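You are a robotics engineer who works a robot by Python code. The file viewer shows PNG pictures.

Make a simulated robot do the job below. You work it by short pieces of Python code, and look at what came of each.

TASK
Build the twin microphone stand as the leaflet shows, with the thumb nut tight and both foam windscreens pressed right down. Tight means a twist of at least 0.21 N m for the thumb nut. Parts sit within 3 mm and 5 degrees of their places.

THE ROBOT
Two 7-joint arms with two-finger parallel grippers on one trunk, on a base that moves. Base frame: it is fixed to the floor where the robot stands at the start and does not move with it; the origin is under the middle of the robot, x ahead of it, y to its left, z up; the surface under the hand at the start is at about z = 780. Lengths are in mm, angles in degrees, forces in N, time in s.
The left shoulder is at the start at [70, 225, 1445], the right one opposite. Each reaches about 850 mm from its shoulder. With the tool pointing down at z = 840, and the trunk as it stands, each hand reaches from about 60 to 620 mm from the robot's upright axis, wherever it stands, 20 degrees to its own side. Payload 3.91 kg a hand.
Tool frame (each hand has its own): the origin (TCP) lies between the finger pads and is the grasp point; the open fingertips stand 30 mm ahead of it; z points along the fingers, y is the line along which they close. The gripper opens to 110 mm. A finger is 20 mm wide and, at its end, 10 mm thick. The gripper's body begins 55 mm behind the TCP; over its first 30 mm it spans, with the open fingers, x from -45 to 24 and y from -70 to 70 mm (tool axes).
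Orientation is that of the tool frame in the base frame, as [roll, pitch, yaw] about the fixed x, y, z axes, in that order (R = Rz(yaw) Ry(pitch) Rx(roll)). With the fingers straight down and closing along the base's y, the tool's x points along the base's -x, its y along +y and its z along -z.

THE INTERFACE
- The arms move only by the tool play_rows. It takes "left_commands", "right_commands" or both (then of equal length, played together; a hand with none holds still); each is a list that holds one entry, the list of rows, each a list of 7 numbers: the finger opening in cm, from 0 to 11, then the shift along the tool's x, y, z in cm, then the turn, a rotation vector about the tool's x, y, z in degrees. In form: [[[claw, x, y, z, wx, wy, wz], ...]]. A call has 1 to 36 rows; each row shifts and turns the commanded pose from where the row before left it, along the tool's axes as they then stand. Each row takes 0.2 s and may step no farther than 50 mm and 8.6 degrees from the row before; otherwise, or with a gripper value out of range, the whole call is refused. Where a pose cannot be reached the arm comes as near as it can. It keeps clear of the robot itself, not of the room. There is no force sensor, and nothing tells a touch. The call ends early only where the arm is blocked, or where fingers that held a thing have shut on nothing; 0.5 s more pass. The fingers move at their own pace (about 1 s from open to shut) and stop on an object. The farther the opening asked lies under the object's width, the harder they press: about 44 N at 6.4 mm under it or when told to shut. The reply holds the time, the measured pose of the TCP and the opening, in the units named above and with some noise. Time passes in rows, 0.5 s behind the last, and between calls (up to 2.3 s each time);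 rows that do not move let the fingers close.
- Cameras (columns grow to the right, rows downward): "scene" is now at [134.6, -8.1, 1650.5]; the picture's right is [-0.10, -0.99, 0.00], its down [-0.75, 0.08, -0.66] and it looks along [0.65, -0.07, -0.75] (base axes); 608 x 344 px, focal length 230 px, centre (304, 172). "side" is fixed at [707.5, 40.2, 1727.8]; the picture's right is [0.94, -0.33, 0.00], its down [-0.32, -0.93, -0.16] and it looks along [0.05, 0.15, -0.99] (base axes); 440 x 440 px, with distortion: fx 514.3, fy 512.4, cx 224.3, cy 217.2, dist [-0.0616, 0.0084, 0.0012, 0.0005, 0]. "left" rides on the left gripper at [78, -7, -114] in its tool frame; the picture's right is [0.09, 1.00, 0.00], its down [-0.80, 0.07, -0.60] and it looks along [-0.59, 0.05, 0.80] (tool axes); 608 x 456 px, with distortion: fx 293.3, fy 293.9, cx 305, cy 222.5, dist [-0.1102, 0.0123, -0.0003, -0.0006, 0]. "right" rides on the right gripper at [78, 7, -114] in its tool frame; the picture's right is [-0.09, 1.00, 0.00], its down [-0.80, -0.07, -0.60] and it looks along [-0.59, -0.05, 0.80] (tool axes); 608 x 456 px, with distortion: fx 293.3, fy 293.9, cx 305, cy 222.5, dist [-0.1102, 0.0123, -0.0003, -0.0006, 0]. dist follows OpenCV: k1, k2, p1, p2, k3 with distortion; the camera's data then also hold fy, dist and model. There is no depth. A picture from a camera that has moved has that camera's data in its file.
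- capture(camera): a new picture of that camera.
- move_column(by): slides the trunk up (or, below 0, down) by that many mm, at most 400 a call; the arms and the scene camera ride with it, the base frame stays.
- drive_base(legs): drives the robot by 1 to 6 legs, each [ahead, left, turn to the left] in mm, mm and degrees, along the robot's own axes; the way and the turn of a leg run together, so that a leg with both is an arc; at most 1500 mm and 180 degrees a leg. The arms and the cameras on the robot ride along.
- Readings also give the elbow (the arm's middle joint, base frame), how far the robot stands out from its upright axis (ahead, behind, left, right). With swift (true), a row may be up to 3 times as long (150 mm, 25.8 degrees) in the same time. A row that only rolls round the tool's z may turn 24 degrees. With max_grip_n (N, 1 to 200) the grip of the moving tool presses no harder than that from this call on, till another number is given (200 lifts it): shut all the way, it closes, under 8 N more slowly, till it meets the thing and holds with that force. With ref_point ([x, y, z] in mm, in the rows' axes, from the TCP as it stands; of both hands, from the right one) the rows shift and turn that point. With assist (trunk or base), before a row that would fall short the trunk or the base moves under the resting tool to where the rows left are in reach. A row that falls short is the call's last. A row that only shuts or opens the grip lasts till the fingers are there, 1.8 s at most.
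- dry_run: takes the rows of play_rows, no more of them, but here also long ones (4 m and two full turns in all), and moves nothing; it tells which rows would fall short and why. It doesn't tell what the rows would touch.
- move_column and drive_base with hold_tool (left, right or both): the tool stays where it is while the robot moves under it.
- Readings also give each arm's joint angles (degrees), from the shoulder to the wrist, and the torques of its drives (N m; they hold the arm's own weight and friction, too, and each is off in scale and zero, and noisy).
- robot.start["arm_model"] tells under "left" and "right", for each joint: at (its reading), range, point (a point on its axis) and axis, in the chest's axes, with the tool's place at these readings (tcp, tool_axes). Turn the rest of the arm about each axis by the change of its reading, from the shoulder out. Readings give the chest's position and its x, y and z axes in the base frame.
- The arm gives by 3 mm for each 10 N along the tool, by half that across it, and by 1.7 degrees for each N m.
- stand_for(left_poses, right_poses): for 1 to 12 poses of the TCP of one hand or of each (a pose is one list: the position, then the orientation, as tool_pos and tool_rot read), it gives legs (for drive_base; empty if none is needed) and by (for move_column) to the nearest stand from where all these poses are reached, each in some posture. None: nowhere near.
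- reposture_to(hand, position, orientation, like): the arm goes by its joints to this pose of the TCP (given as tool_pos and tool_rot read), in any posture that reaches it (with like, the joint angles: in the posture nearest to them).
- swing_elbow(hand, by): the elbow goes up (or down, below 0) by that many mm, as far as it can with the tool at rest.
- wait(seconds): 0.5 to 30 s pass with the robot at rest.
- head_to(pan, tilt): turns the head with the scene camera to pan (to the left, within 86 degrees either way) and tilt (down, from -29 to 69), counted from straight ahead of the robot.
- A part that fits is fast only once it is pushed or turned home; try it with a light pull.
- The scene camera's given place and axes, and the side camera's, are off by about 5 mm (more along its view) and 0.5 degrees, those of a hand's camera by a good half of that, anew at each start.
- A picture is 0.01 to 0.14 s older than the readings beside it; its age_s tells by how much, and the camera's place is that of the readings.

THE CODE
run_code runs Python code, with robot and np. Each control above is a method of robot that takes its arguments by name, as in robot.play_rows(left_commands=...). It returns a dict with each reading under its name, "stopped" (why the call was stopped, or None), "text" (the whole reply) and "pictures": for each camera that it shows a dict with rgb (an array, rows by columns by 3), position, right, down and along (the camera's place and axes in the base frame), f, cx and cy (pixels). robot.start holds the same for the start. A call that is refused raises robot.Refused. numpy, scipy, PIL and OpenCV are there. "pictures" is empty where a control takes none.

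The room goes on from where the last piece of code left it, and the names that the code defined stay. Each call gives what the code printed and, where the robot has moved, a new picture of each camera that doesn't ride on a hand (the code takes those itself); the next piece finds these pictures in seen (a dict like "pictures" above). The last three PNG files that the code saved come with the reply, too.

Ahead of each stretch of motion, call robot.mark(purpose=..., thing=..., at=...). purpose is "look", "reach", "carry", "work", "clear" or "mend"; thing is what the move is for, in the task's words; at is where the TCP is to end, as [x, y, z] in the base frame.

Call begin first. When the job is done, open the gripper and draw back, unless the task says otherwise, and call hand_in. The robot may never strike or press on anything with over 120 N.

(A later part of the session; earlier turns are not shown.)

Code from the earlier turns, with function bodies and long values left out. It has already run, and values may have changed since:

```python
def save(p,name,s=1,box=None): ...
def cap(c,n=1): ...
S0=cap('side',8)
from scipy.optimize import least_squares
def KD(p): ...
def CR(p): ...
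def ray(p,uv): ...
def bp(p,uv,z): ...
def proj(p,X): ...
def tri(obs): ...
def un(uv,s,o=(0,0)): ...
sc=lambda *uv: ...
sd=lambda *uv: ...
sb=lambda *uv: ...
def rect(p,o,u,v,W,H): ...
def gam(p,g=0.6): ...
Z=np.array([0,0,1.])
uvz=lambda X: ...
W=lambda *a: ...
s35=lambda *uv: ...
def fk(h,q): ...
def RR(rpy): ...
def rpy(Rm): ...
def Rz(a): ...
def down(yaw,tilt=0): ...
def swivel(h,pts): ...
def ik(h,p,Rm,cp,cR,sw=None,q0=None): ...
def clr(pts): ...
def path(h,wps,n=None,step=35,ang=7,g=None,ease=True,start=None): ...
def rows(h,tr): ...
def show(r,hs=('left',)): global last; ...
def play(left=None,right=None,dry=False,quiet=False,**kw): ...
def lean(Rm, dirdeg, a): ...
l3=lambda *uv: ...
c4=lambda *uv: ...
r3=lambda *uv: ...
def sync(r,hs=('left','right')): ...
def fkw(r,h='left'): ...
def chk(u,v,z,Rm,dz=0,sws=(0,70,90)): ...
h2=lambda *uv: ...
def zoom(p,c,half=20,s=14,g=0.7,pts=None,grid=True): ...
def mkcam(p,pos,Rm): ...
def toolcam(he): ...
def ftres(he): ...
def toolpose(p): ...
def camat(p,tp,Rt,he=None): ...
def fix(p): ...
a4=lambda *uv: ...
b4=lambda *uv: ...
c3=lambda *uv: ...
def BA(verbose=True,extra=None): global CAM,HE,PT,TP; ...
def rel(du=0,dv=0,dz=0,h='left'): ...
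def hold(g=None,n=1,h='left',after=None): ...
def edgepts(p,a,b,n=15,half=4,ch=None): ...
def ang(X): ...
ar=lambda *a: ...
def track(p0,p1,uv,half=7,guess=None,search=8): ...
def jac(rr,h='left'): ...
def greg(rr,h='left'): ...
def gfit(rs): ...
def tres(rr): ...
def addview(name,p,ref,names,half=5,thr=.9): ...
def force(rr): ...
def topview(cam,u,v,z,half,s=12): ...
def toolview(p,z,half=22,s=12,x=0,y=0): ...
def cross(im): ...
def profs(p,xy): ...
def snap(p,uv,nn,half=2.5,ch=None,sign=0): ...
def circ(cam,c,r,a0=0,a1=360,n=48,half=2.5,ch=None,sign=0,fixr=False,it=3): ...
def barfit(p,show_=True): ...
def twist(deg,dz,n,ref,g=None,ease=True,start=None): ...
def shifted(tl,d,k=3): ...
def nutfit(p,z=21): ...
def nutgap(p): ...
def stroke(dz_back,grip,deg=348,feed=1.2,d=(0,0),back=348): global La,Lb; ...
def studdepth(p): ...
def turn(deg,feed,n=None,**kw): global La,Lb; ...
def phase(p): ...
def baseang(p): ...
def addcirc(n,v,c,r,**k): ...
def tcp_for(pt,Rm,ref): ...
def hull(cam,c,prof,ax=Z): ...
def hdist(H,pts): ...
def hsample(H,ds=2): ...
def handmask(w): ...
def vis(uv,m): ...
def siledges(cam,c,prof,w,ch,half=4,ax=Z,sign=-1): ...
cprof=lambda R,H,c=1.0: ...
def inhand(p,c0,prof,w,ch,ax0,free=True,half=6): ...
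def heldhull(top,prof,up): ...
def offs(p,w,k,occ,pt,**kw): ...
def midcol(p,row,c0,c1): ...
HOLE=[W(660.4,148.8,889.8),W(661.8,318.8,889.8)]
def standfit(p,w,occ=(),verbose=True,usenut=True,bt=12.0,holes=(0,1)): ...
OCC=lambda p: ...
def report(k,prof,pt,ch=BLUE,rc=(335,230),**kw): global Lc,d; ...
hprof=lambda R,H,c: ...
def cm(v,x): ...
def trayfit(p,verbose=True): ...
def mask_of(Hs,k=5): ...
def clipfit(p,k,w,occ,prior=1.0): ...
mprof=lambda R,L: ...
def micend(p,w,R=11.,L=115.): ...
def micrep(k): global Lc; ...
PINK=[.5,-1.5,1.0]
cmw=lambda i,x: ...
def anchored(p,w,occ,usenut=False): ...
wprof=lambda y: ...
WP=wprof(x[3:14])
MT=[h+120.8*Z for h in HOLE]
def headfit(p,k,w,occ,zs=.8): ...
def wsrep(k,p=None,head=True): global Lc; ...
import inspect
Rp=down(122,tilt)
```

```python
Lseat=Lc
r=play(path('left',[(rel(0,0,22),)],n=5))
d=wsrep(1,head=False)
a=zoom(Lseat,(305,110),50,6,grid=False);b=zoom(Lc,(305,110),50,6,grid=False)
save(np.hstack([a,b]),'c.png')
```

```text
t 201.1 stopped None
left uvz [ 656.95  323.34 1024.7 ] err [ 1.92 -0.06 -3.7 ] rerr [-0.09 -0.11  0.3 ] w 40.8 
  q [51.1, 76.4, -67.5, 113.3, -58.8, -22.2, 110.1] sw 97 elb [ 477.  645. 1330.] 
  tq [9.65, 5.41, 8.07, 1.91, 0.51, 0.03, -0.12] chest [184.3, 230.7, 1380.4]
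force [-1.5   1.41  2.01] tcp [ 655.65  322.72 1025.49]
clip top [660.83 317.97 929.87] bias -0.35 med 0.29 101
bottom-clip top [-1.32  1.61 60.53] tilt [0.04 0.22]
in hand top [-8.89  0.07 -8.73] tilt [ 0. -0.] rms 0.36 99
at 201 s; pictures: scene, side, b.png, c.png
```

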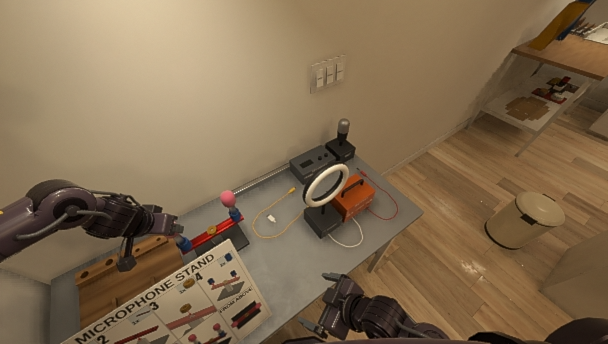

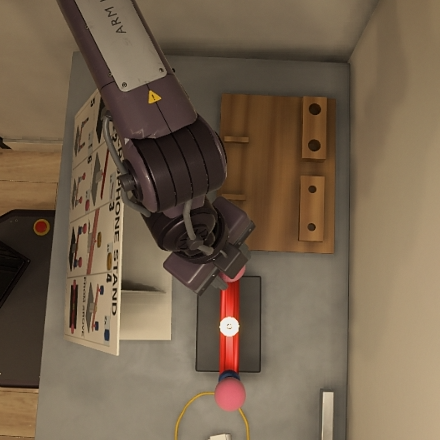

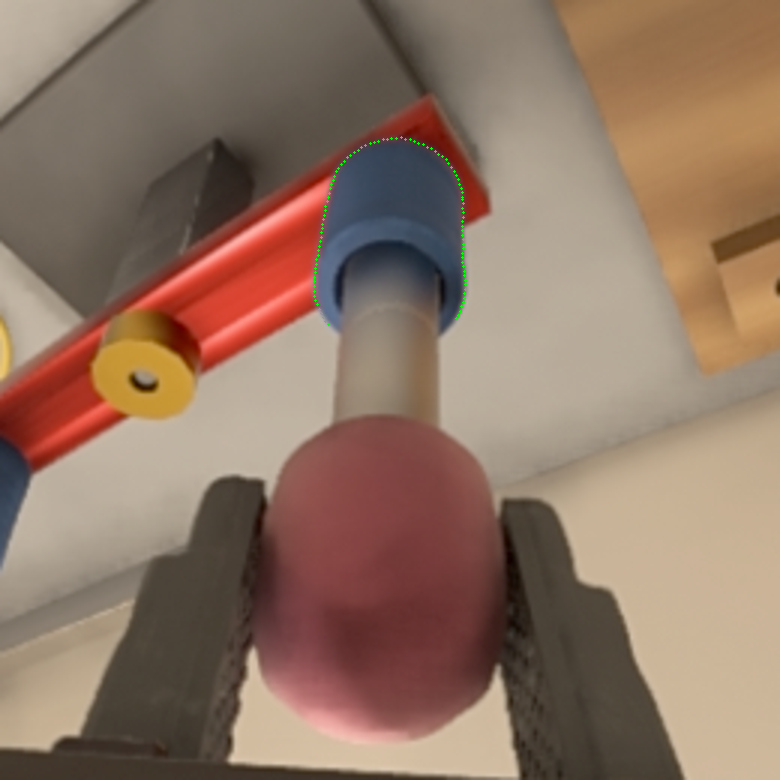

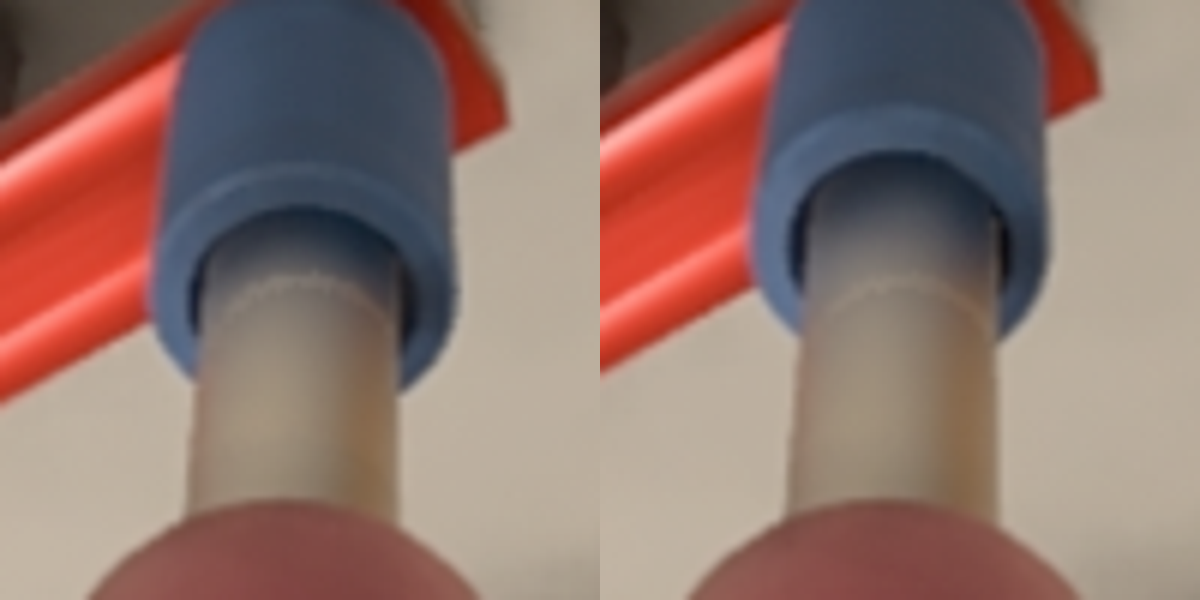

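```python
r=play(path('left',[(rel(0.3,-0.3,-16.5),)],n=5))
d=wsrep(1,head=False)
a=zoom(Lseat,(305,110),50,6,grid=False);b=zoom(Lc,(305,110),50,6,grid=False)
save(np.hstack([a,b]),'c.png')
```

```text
t 202.3 stopped None
left uvz [ 656.74  322.42 1016.7 ] err [ 1.41 -0.68  4.8 ] rerr [-0.16 -0.06  0.36] w 40.8 
  q [50.1, 75.5, -67.9, 111.7, -57.1, -22.7, 108.7] sw 97 elb [ 484.  642. 1328.] 
  tq [5.8, 4.12, 3.51, 0.39, -0.08, 0.15, -0.19] chest [182.3, 233.5, 1380.9]
force [  0.88  -0.28 -12.22] tcp [ 657.16  323.64 1016.81]
clip top [660.58 319.89 932.37] bias -0.06 med 0.14 104
bottom-clip top [ 0.49  0.61 49.35] tilt [-0.03  0.23]
in hand top [-8.96  0.08 -8.62] tilt [-0. -0.] rms 0.37 101
at 202 s; pictures: scene, side, b.png, c.png
```

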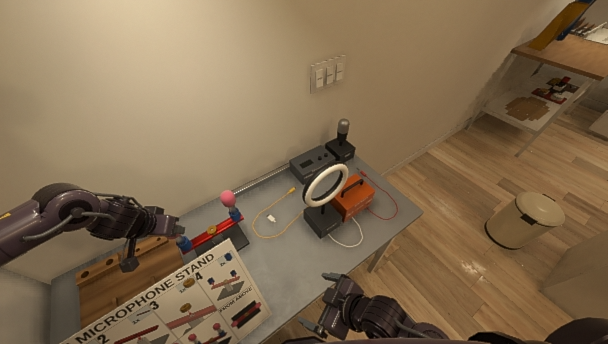

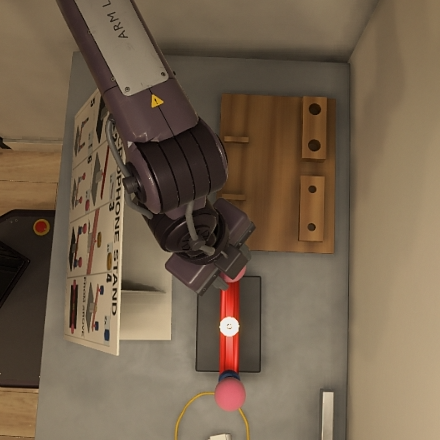

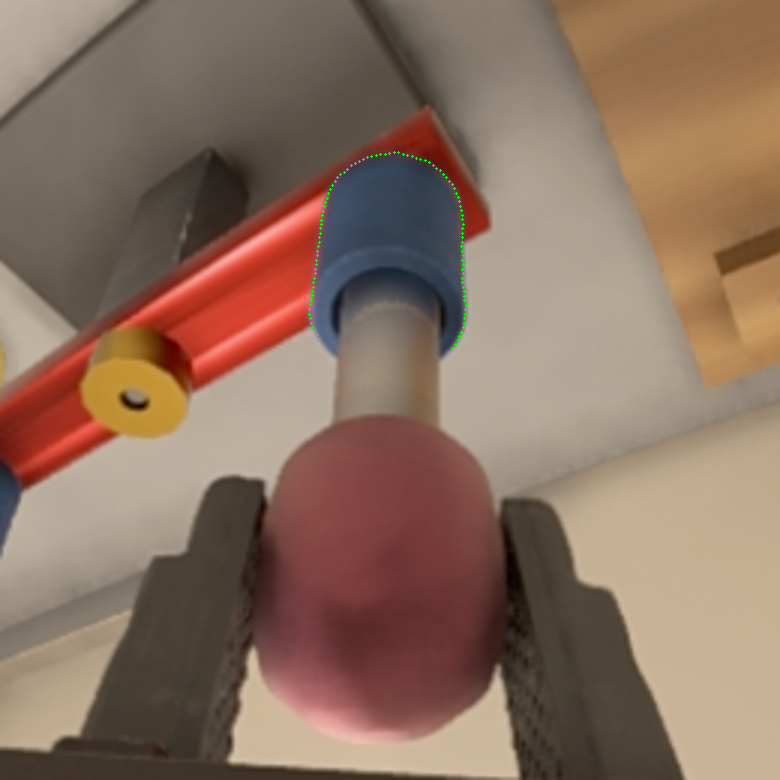

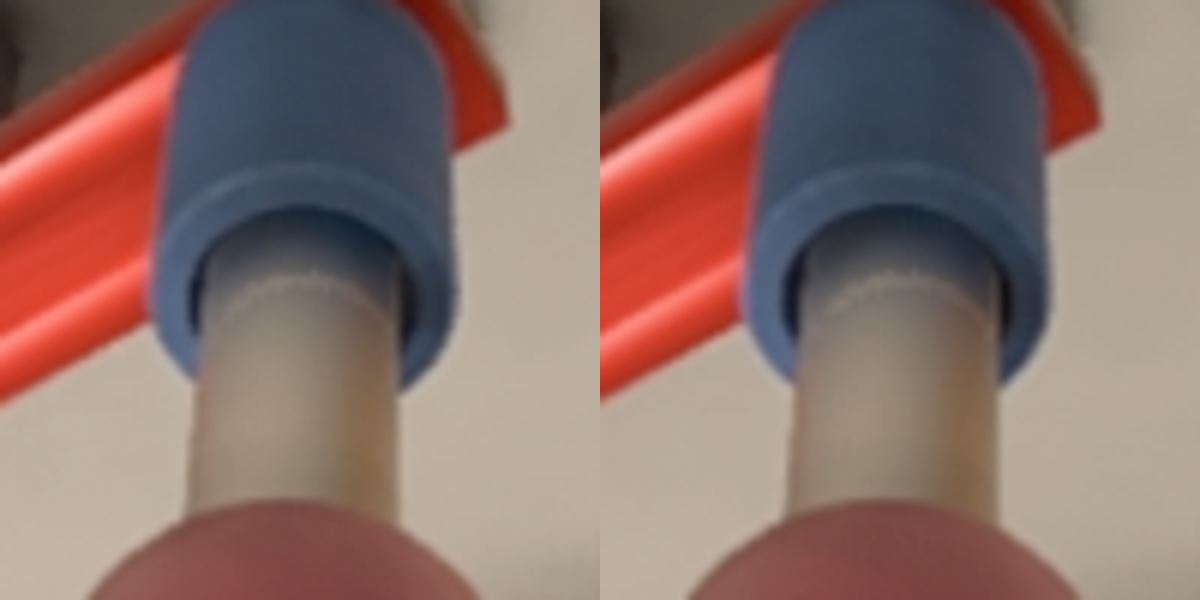

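```python
t1=path('left',[(rel(0,0,3.8),)],n=1)
t2=hold(6.2,after=t1)
st=[t2[-1][0],t2[-1][1],6.2]
END=W(645,410,1140);Re=down(108,25)
t3=path('left',[(st[0]+55*Z,),(st[0]+W(-3,25,100),down(117,22)),(END,Re)],start=st,step=30)
for p_,R_,_ in t3: print(uvz(p_).round(),'tip',uvz(p_+R_@[0,0,30]).round())
play(t1+t2+t3,dry=True)
chk(645,410,1140,Re,sws=(80,97))
chk(657,323,1017,Rp,sws=(80,97))
```

```text
[ 655.  323. 1026.] tip [664. 317. 998.]
[ 655.  323. 1046.] tip [ 664.  317. 1018.]
[ 655.  323. 1074.] tip [ 664.  317. 1046.]
[ 654.  335. 1101.] tip [ 662.  328. 1073.]
[ 652.  354. 1120.] tip [ 660.  346. 1092.]
[ 649.  378. 1133.] tip [ 657.  369. 1105.]
[ 646.  399. 1139.] tip [ 654.  390. 1111.]
[ 645.  410. 1140.] tip [ 653.  400. 1113.]
every row is in reach
(645, 410, 1140) 80 [-30.  72.  41. 121. -81.  -7.  86.] 0.0 elb [ 392.  702. 1304.] clr 280
(645, 410, 1140) 97 [-66.  79.  69. 122. -70.  -2.  89.] 0.1 elb [ 390.  713. 1356.] clr 280
(657, 323, 1017) 80 [ 18.  65. -27. 109. -70. -30. 101.] 0.0 elb [ 455.  640. 1257.] clr 175
(657, 323, 1017) 97 [ 52.  75. -69. 111. -58. -22. 109.] 0.0 elb [ 481.  644. 1325.] clr 175
at 202 s; pictures: scene, side
```

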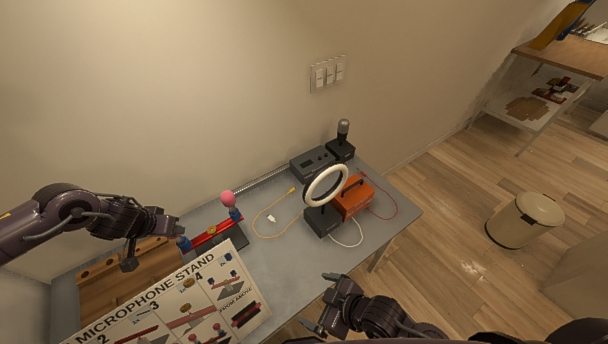

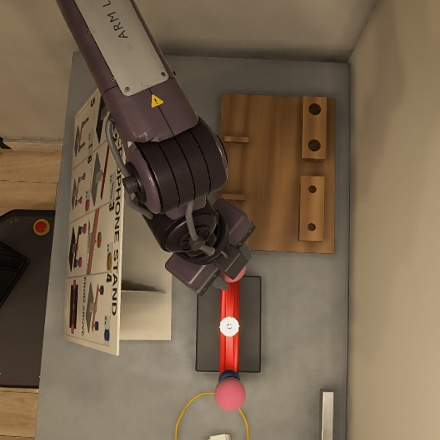

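```python
for (u_,v_,z_,y_,t_) in [(660,390,1130,135,18),(640,370,1140,135,18),(600,350,1150,135,20),(580,340,1160,135,20),(680,400,1120,130,15),(700,410,1110,125,15),(700,400,1120,120,12)]:
    print(y_,t_,end=' ');chk(u_,v_,z_,down(y_,t_),sws=(90,))
```

```text
135 18 (660, 390, 1130) 90 [ 28.  82. -24. 118. -83. -14. 125.] 0.0 elb [ 452.  674. 1346.] clr 282
135 18 (640, 370, 1140) 90 [ 52.  83. -47. 122. -84. -13. 132.] 0.0 elb [ 461.  668. 1358.] clr 285
135 20 (600, 350, 1150) 90 [ 71.  83. -65. 132. -84. -13. 142.] 0.1 elb [ 463.  668. 1371.] clr 285
135 20 (580, 340, 1160) 90 [ 99.  82. -92. 136. -84. -11. 149.] 0.2 elb [ 469.  662. 1388.] clr 294
130 15 (680, 400, 1120) 90 [ 37.  81. -32. 110. -84. -12. 114.] 0.0 elb [ 459.  668. 1342.] clr 287
125 15 (700, 410, 1110) 90 [ 35.  80. -32. 105. -82. -11. 104.] 0.0 elb [ 460.  666. 1337.] clr 288
120 12 (700, 400, 1120) 90 [ 60.  79. -56. 102. -84.  -7. 101.] 0.1 elb [ 476.  654. 1352.] clr 304
at 202 s; pictures: none, as the robot has not moved
```

```python
END=W(695,410,1145);Re=down(120,12)
chk(695,410,1145,Re,sws=(80,90,100))
t3=path('left',[(st[0]+55*Z,),(st[0]+W(10,25,100),down(121,17)),(END,Re)],start=st,step=30)
t=play(t1+t2+t3,dry=True)
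if 'every' in t:
    robot.mark(purpose='clear',thing='second foam windscreen',at=[float(x) for x in END])
    r=play(t1+t2+t3)
L=cap('left',5);save(L,'l.png',2)
S=cap('scene',6);save(gam(S,.8),'s.png',7,box=(140,175,280,275))
Sd=cap('side',6);save(gam(Sd,.8),'sd.png',5,box=(170,235,290,425))
```

```text
(695, 410, 1145) 80 [ 81.  82. -76. 105. -84.  -2. 102.] 0.4 elb [ 469.  662. 1375.] clr 323
(695, 410, 1145) 90 [ 82.  82. -77. 105. -84.  -2. 102.] 0.1 elb [ 469.  662. 1376.] clr 323
(695, 410, 1145) 100 [ 111.   82. -108.  105.  -80.    1.  103.] 0.0 elb [ 468.  663. 1395.] clr 323
every row is in reach
t 206.0 stopped None
left uvz [ 696.21  409.28 1144.5 ] err [ 1.21 -0.72 -0.5 ] rerr [-0.21  0.05  0.46] w 61.8 
  q [79.6, 83.1, -74.4, 105.7, -83.4, -2.5, 102.9] sw 95 elb [ 465.  664. 1377.] 
  tq [9.01, 1.88, 8.35, -0.47, 0.46, -0.12, -0.12] chest [185.0, 231.8, 1382.0]
at 206 s; pictures: scene, side, l.png, s.png, sd.png
```

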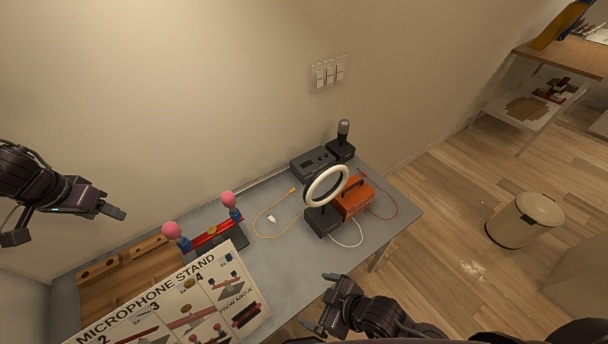

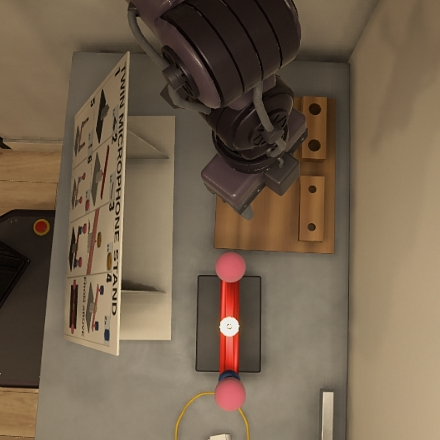

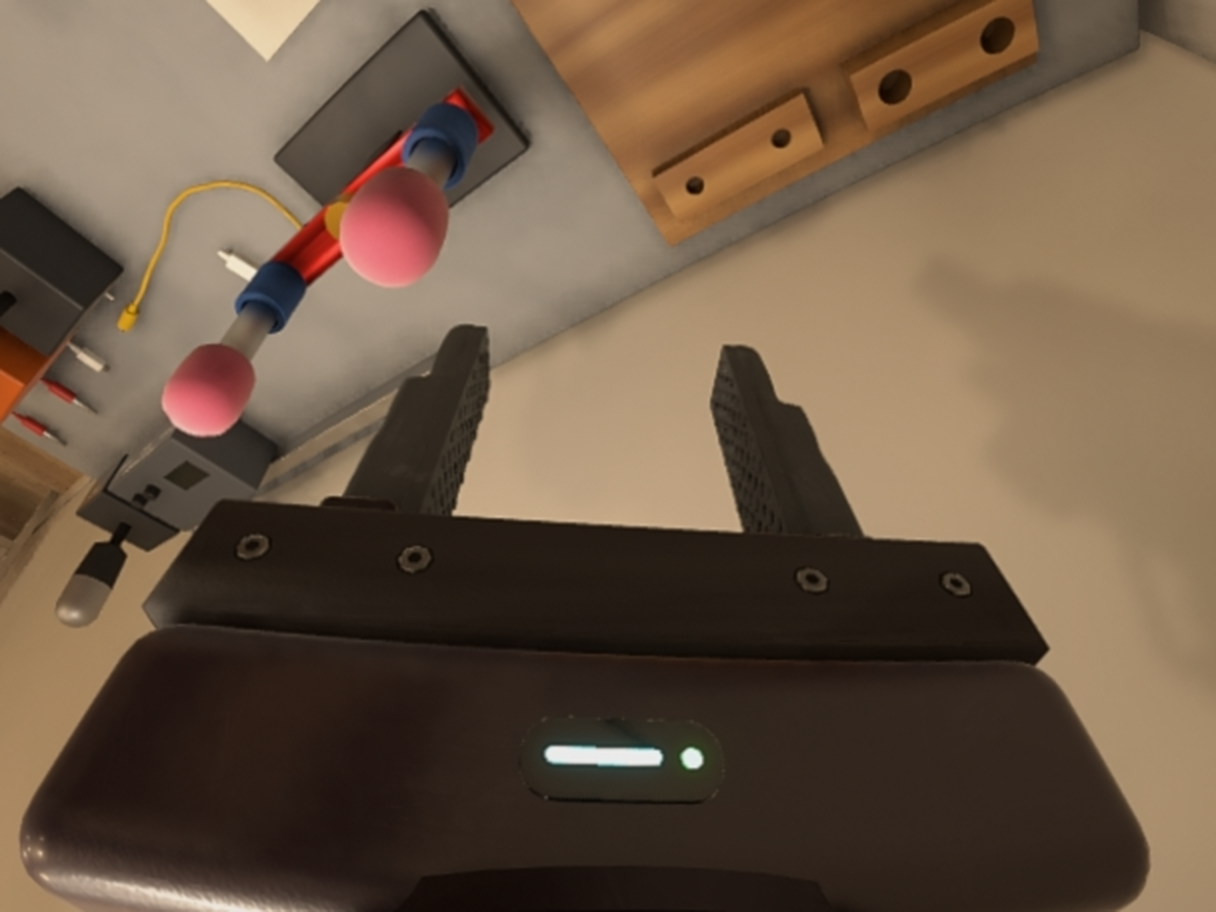

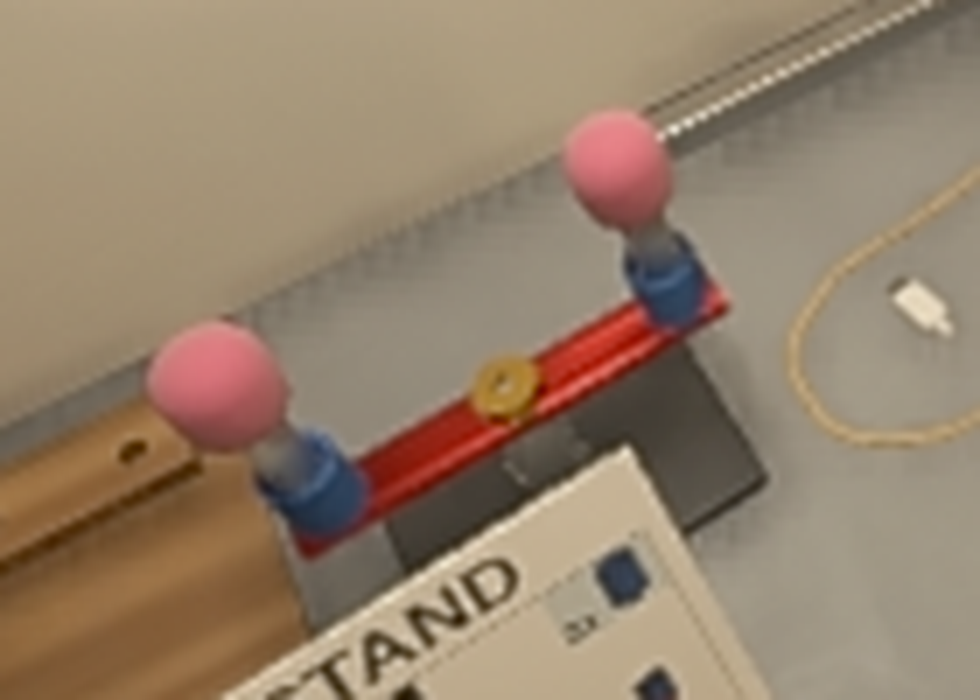

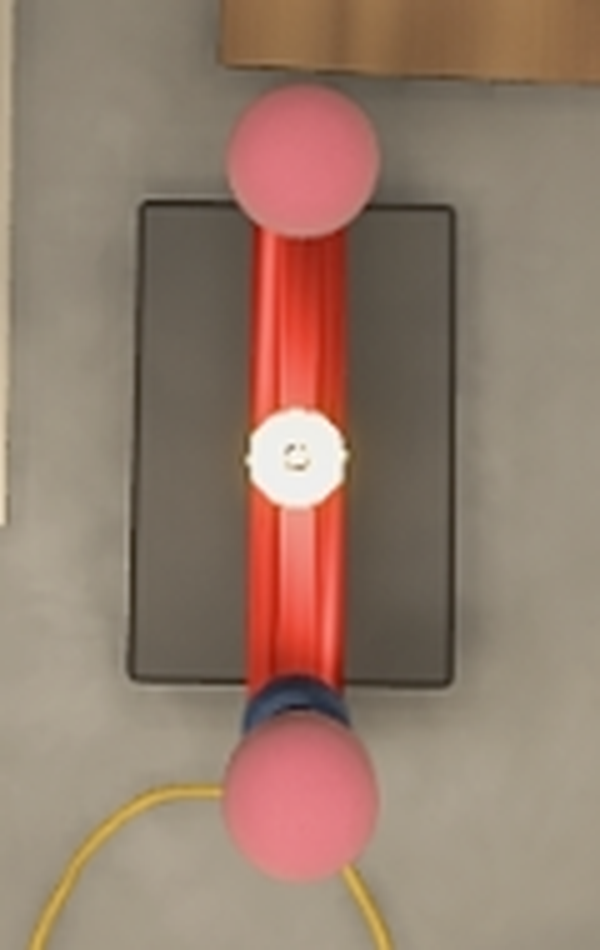

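```python
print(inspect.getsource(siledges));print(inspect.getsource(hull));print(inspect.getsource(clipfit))
S=cap('scene',8);save(gam(S,.8),'s.png',6,box=(90,230,290,344))
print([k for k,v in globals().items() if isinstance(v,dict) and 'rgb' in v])
import os;print(sorted(os.listdir('.')))
Rr_=cap('right',4);save(gam(Rr_,.8),'r.png',2)
```

```text
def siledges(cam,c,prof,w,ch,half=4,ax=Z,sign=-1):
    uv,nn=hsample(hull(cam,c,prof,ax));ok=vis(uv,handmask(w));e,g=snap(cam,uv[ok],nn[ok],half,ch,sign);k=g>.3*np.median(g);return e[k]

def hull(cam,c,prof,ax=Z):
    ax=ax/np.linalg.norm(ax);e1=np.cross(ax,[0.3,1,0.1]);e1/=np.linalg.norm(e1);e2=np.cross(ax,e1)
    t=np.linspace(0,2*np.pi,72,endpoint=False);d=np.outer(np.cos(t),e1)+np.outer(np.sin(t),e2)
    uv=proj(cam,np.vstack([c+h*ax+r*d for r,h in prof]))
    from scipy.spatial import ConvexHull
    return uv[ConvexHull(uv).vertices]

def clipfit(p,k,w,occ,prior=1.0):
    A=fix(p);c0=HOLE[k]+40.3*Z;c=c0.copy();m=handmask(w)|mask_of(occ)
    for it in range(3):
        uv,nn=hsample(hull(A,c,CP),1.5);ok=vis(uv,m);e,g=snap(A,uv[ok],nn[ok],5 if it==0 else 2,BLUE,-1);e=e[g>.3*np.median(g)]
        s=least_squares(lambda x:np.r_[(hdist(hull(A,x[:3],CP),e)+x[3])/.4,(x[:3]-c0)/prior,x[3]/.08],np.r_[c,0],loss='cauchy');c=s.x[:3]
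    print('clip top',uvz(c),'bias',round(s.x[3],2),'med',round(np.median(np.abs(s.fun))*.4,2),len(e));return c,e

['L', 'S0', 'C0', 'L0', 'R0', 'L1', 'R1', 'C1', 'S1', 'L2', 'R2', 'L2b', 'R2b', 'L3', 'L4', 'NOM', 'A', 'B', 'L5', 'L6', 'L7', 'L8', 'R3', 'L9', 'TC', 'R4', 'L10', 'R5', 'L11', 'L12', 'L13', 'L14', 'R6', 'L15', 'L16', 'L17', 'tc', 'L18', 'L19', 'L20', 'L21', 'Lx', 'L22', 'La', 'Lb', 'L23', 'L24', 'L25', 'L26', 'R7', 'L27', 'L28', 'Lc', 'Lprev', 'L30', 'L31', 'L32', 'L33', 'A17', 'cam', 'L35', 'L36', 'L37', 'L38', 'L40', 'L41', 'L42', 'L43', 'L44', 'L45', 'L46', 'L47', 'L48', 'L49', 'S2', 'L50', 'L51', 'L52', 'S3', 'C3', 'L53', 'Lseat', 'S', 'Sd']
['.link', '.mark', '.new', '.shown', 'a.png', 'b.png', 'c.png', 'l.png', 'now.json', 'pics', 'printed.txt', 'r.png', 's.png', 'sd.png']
at 206 s; pictures: s.png, r.png
```

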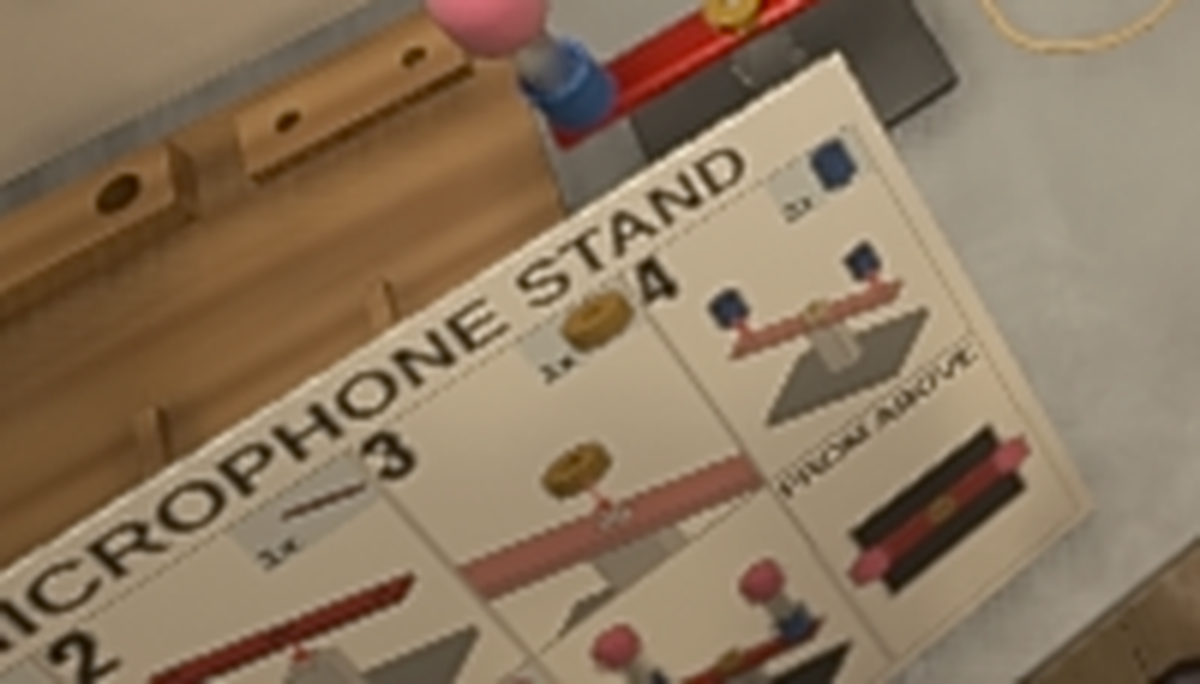

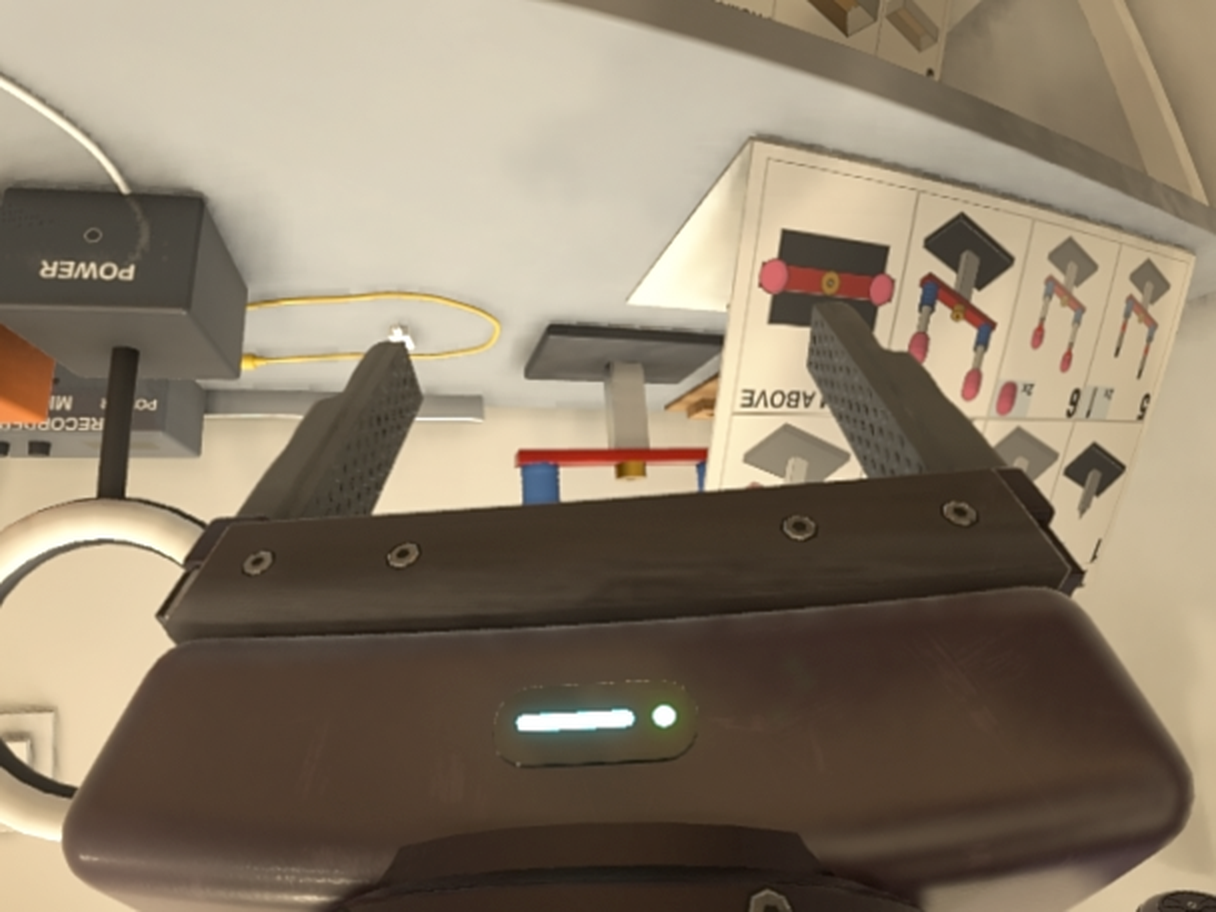

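```python
L=cap('left',8);A=fix(L);Sd=cap('side',8);E=[]
for k in (0,1):
    c=HOLE[k]+(40.3+49.6+46.8)*Z
    cc,e0=clipfit(L,k,61.8,[hull(A,c,WP),hull(A,MT[k],[(12,0),(12,-82)])])
    c0=cc+(49.6+46.8)*Z;c=c0.copy()
    for it in range(3):
        e=siledges(A,c,WP,61.8,PINK,4 if it==0 else 2)
        s=least_squares(lambda x:np.r_[(hdist(hull(A,x[:3],WP),e)+x[3])/.4,(x[:2]-c0[:2])/1.0,x[3]/.3],np.r_[c,0],loss='cauchy');c=s.x[:3]
    print(k,'ws top',uvz(c),'off nominal',uvz(c-c0),'bias',s.x[3]);E+= [e,e0]
save(zoom(L,(170,130),110,4,pts=np.vstack(E),grid=False),'b.png')
save(np.hstack([S0['rgb'],Sd['rgb']]) if S0['rgb'].shape==Sd['rgb'].shape else np.hstack([robot.start['pictures']['side']['rgb'],Sd['rgb']]),'sd.png',1.6)
```

```text
clip top [661.04 147.8  930.36] bias 0.21 med 0.11 52
0 ws top [ 661.16  147.73 1026.96] off nominal [ 0.12 -0.07  0.19] bias 0.15827831189943536
clip top [661.42 318.15 930.32] bias 0.0 med 0.19 59
1 ws top [ 661.4   317.84 1025.77] off nominal [-0.01 -0.3  -0.95] bias -0.02489829070690519
at 206 s; pictures: b.png, sd.png
```

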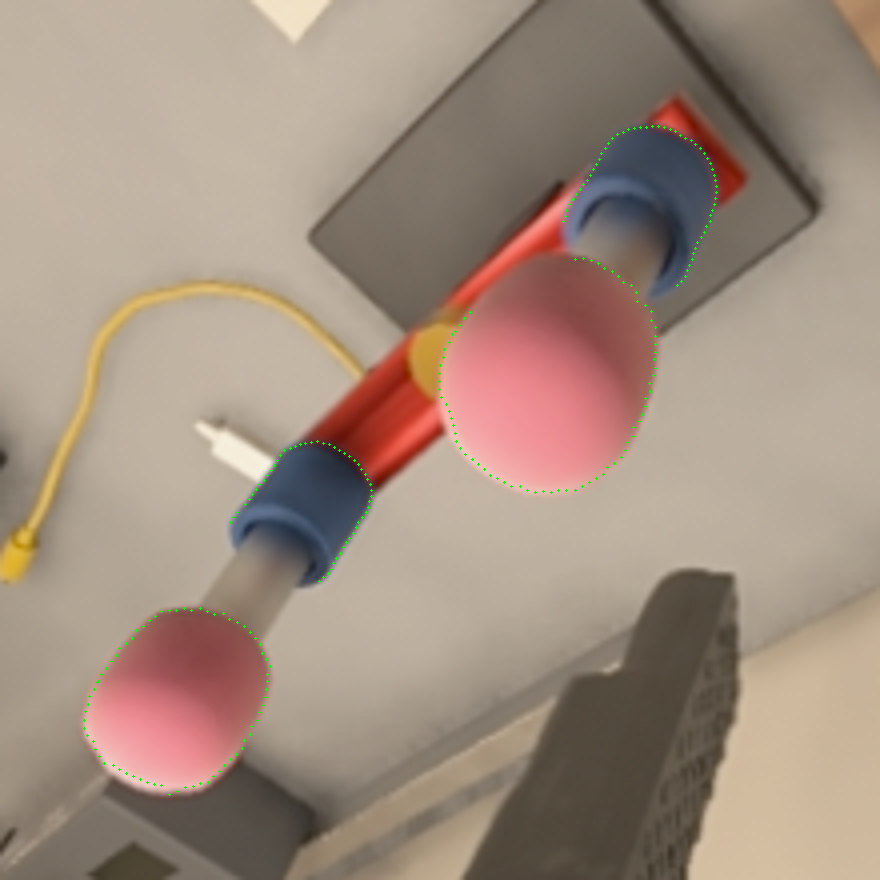

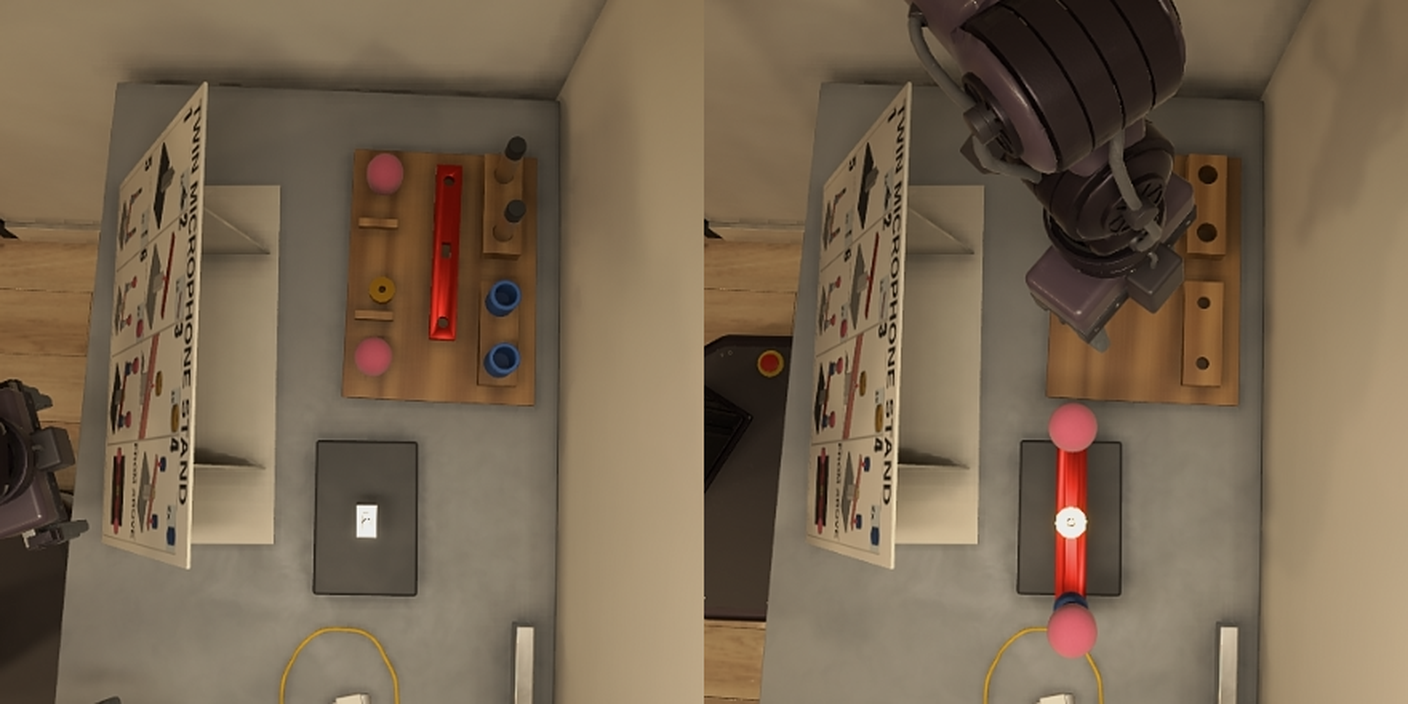

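Request:
hand_in()

```text
Handed in.
```

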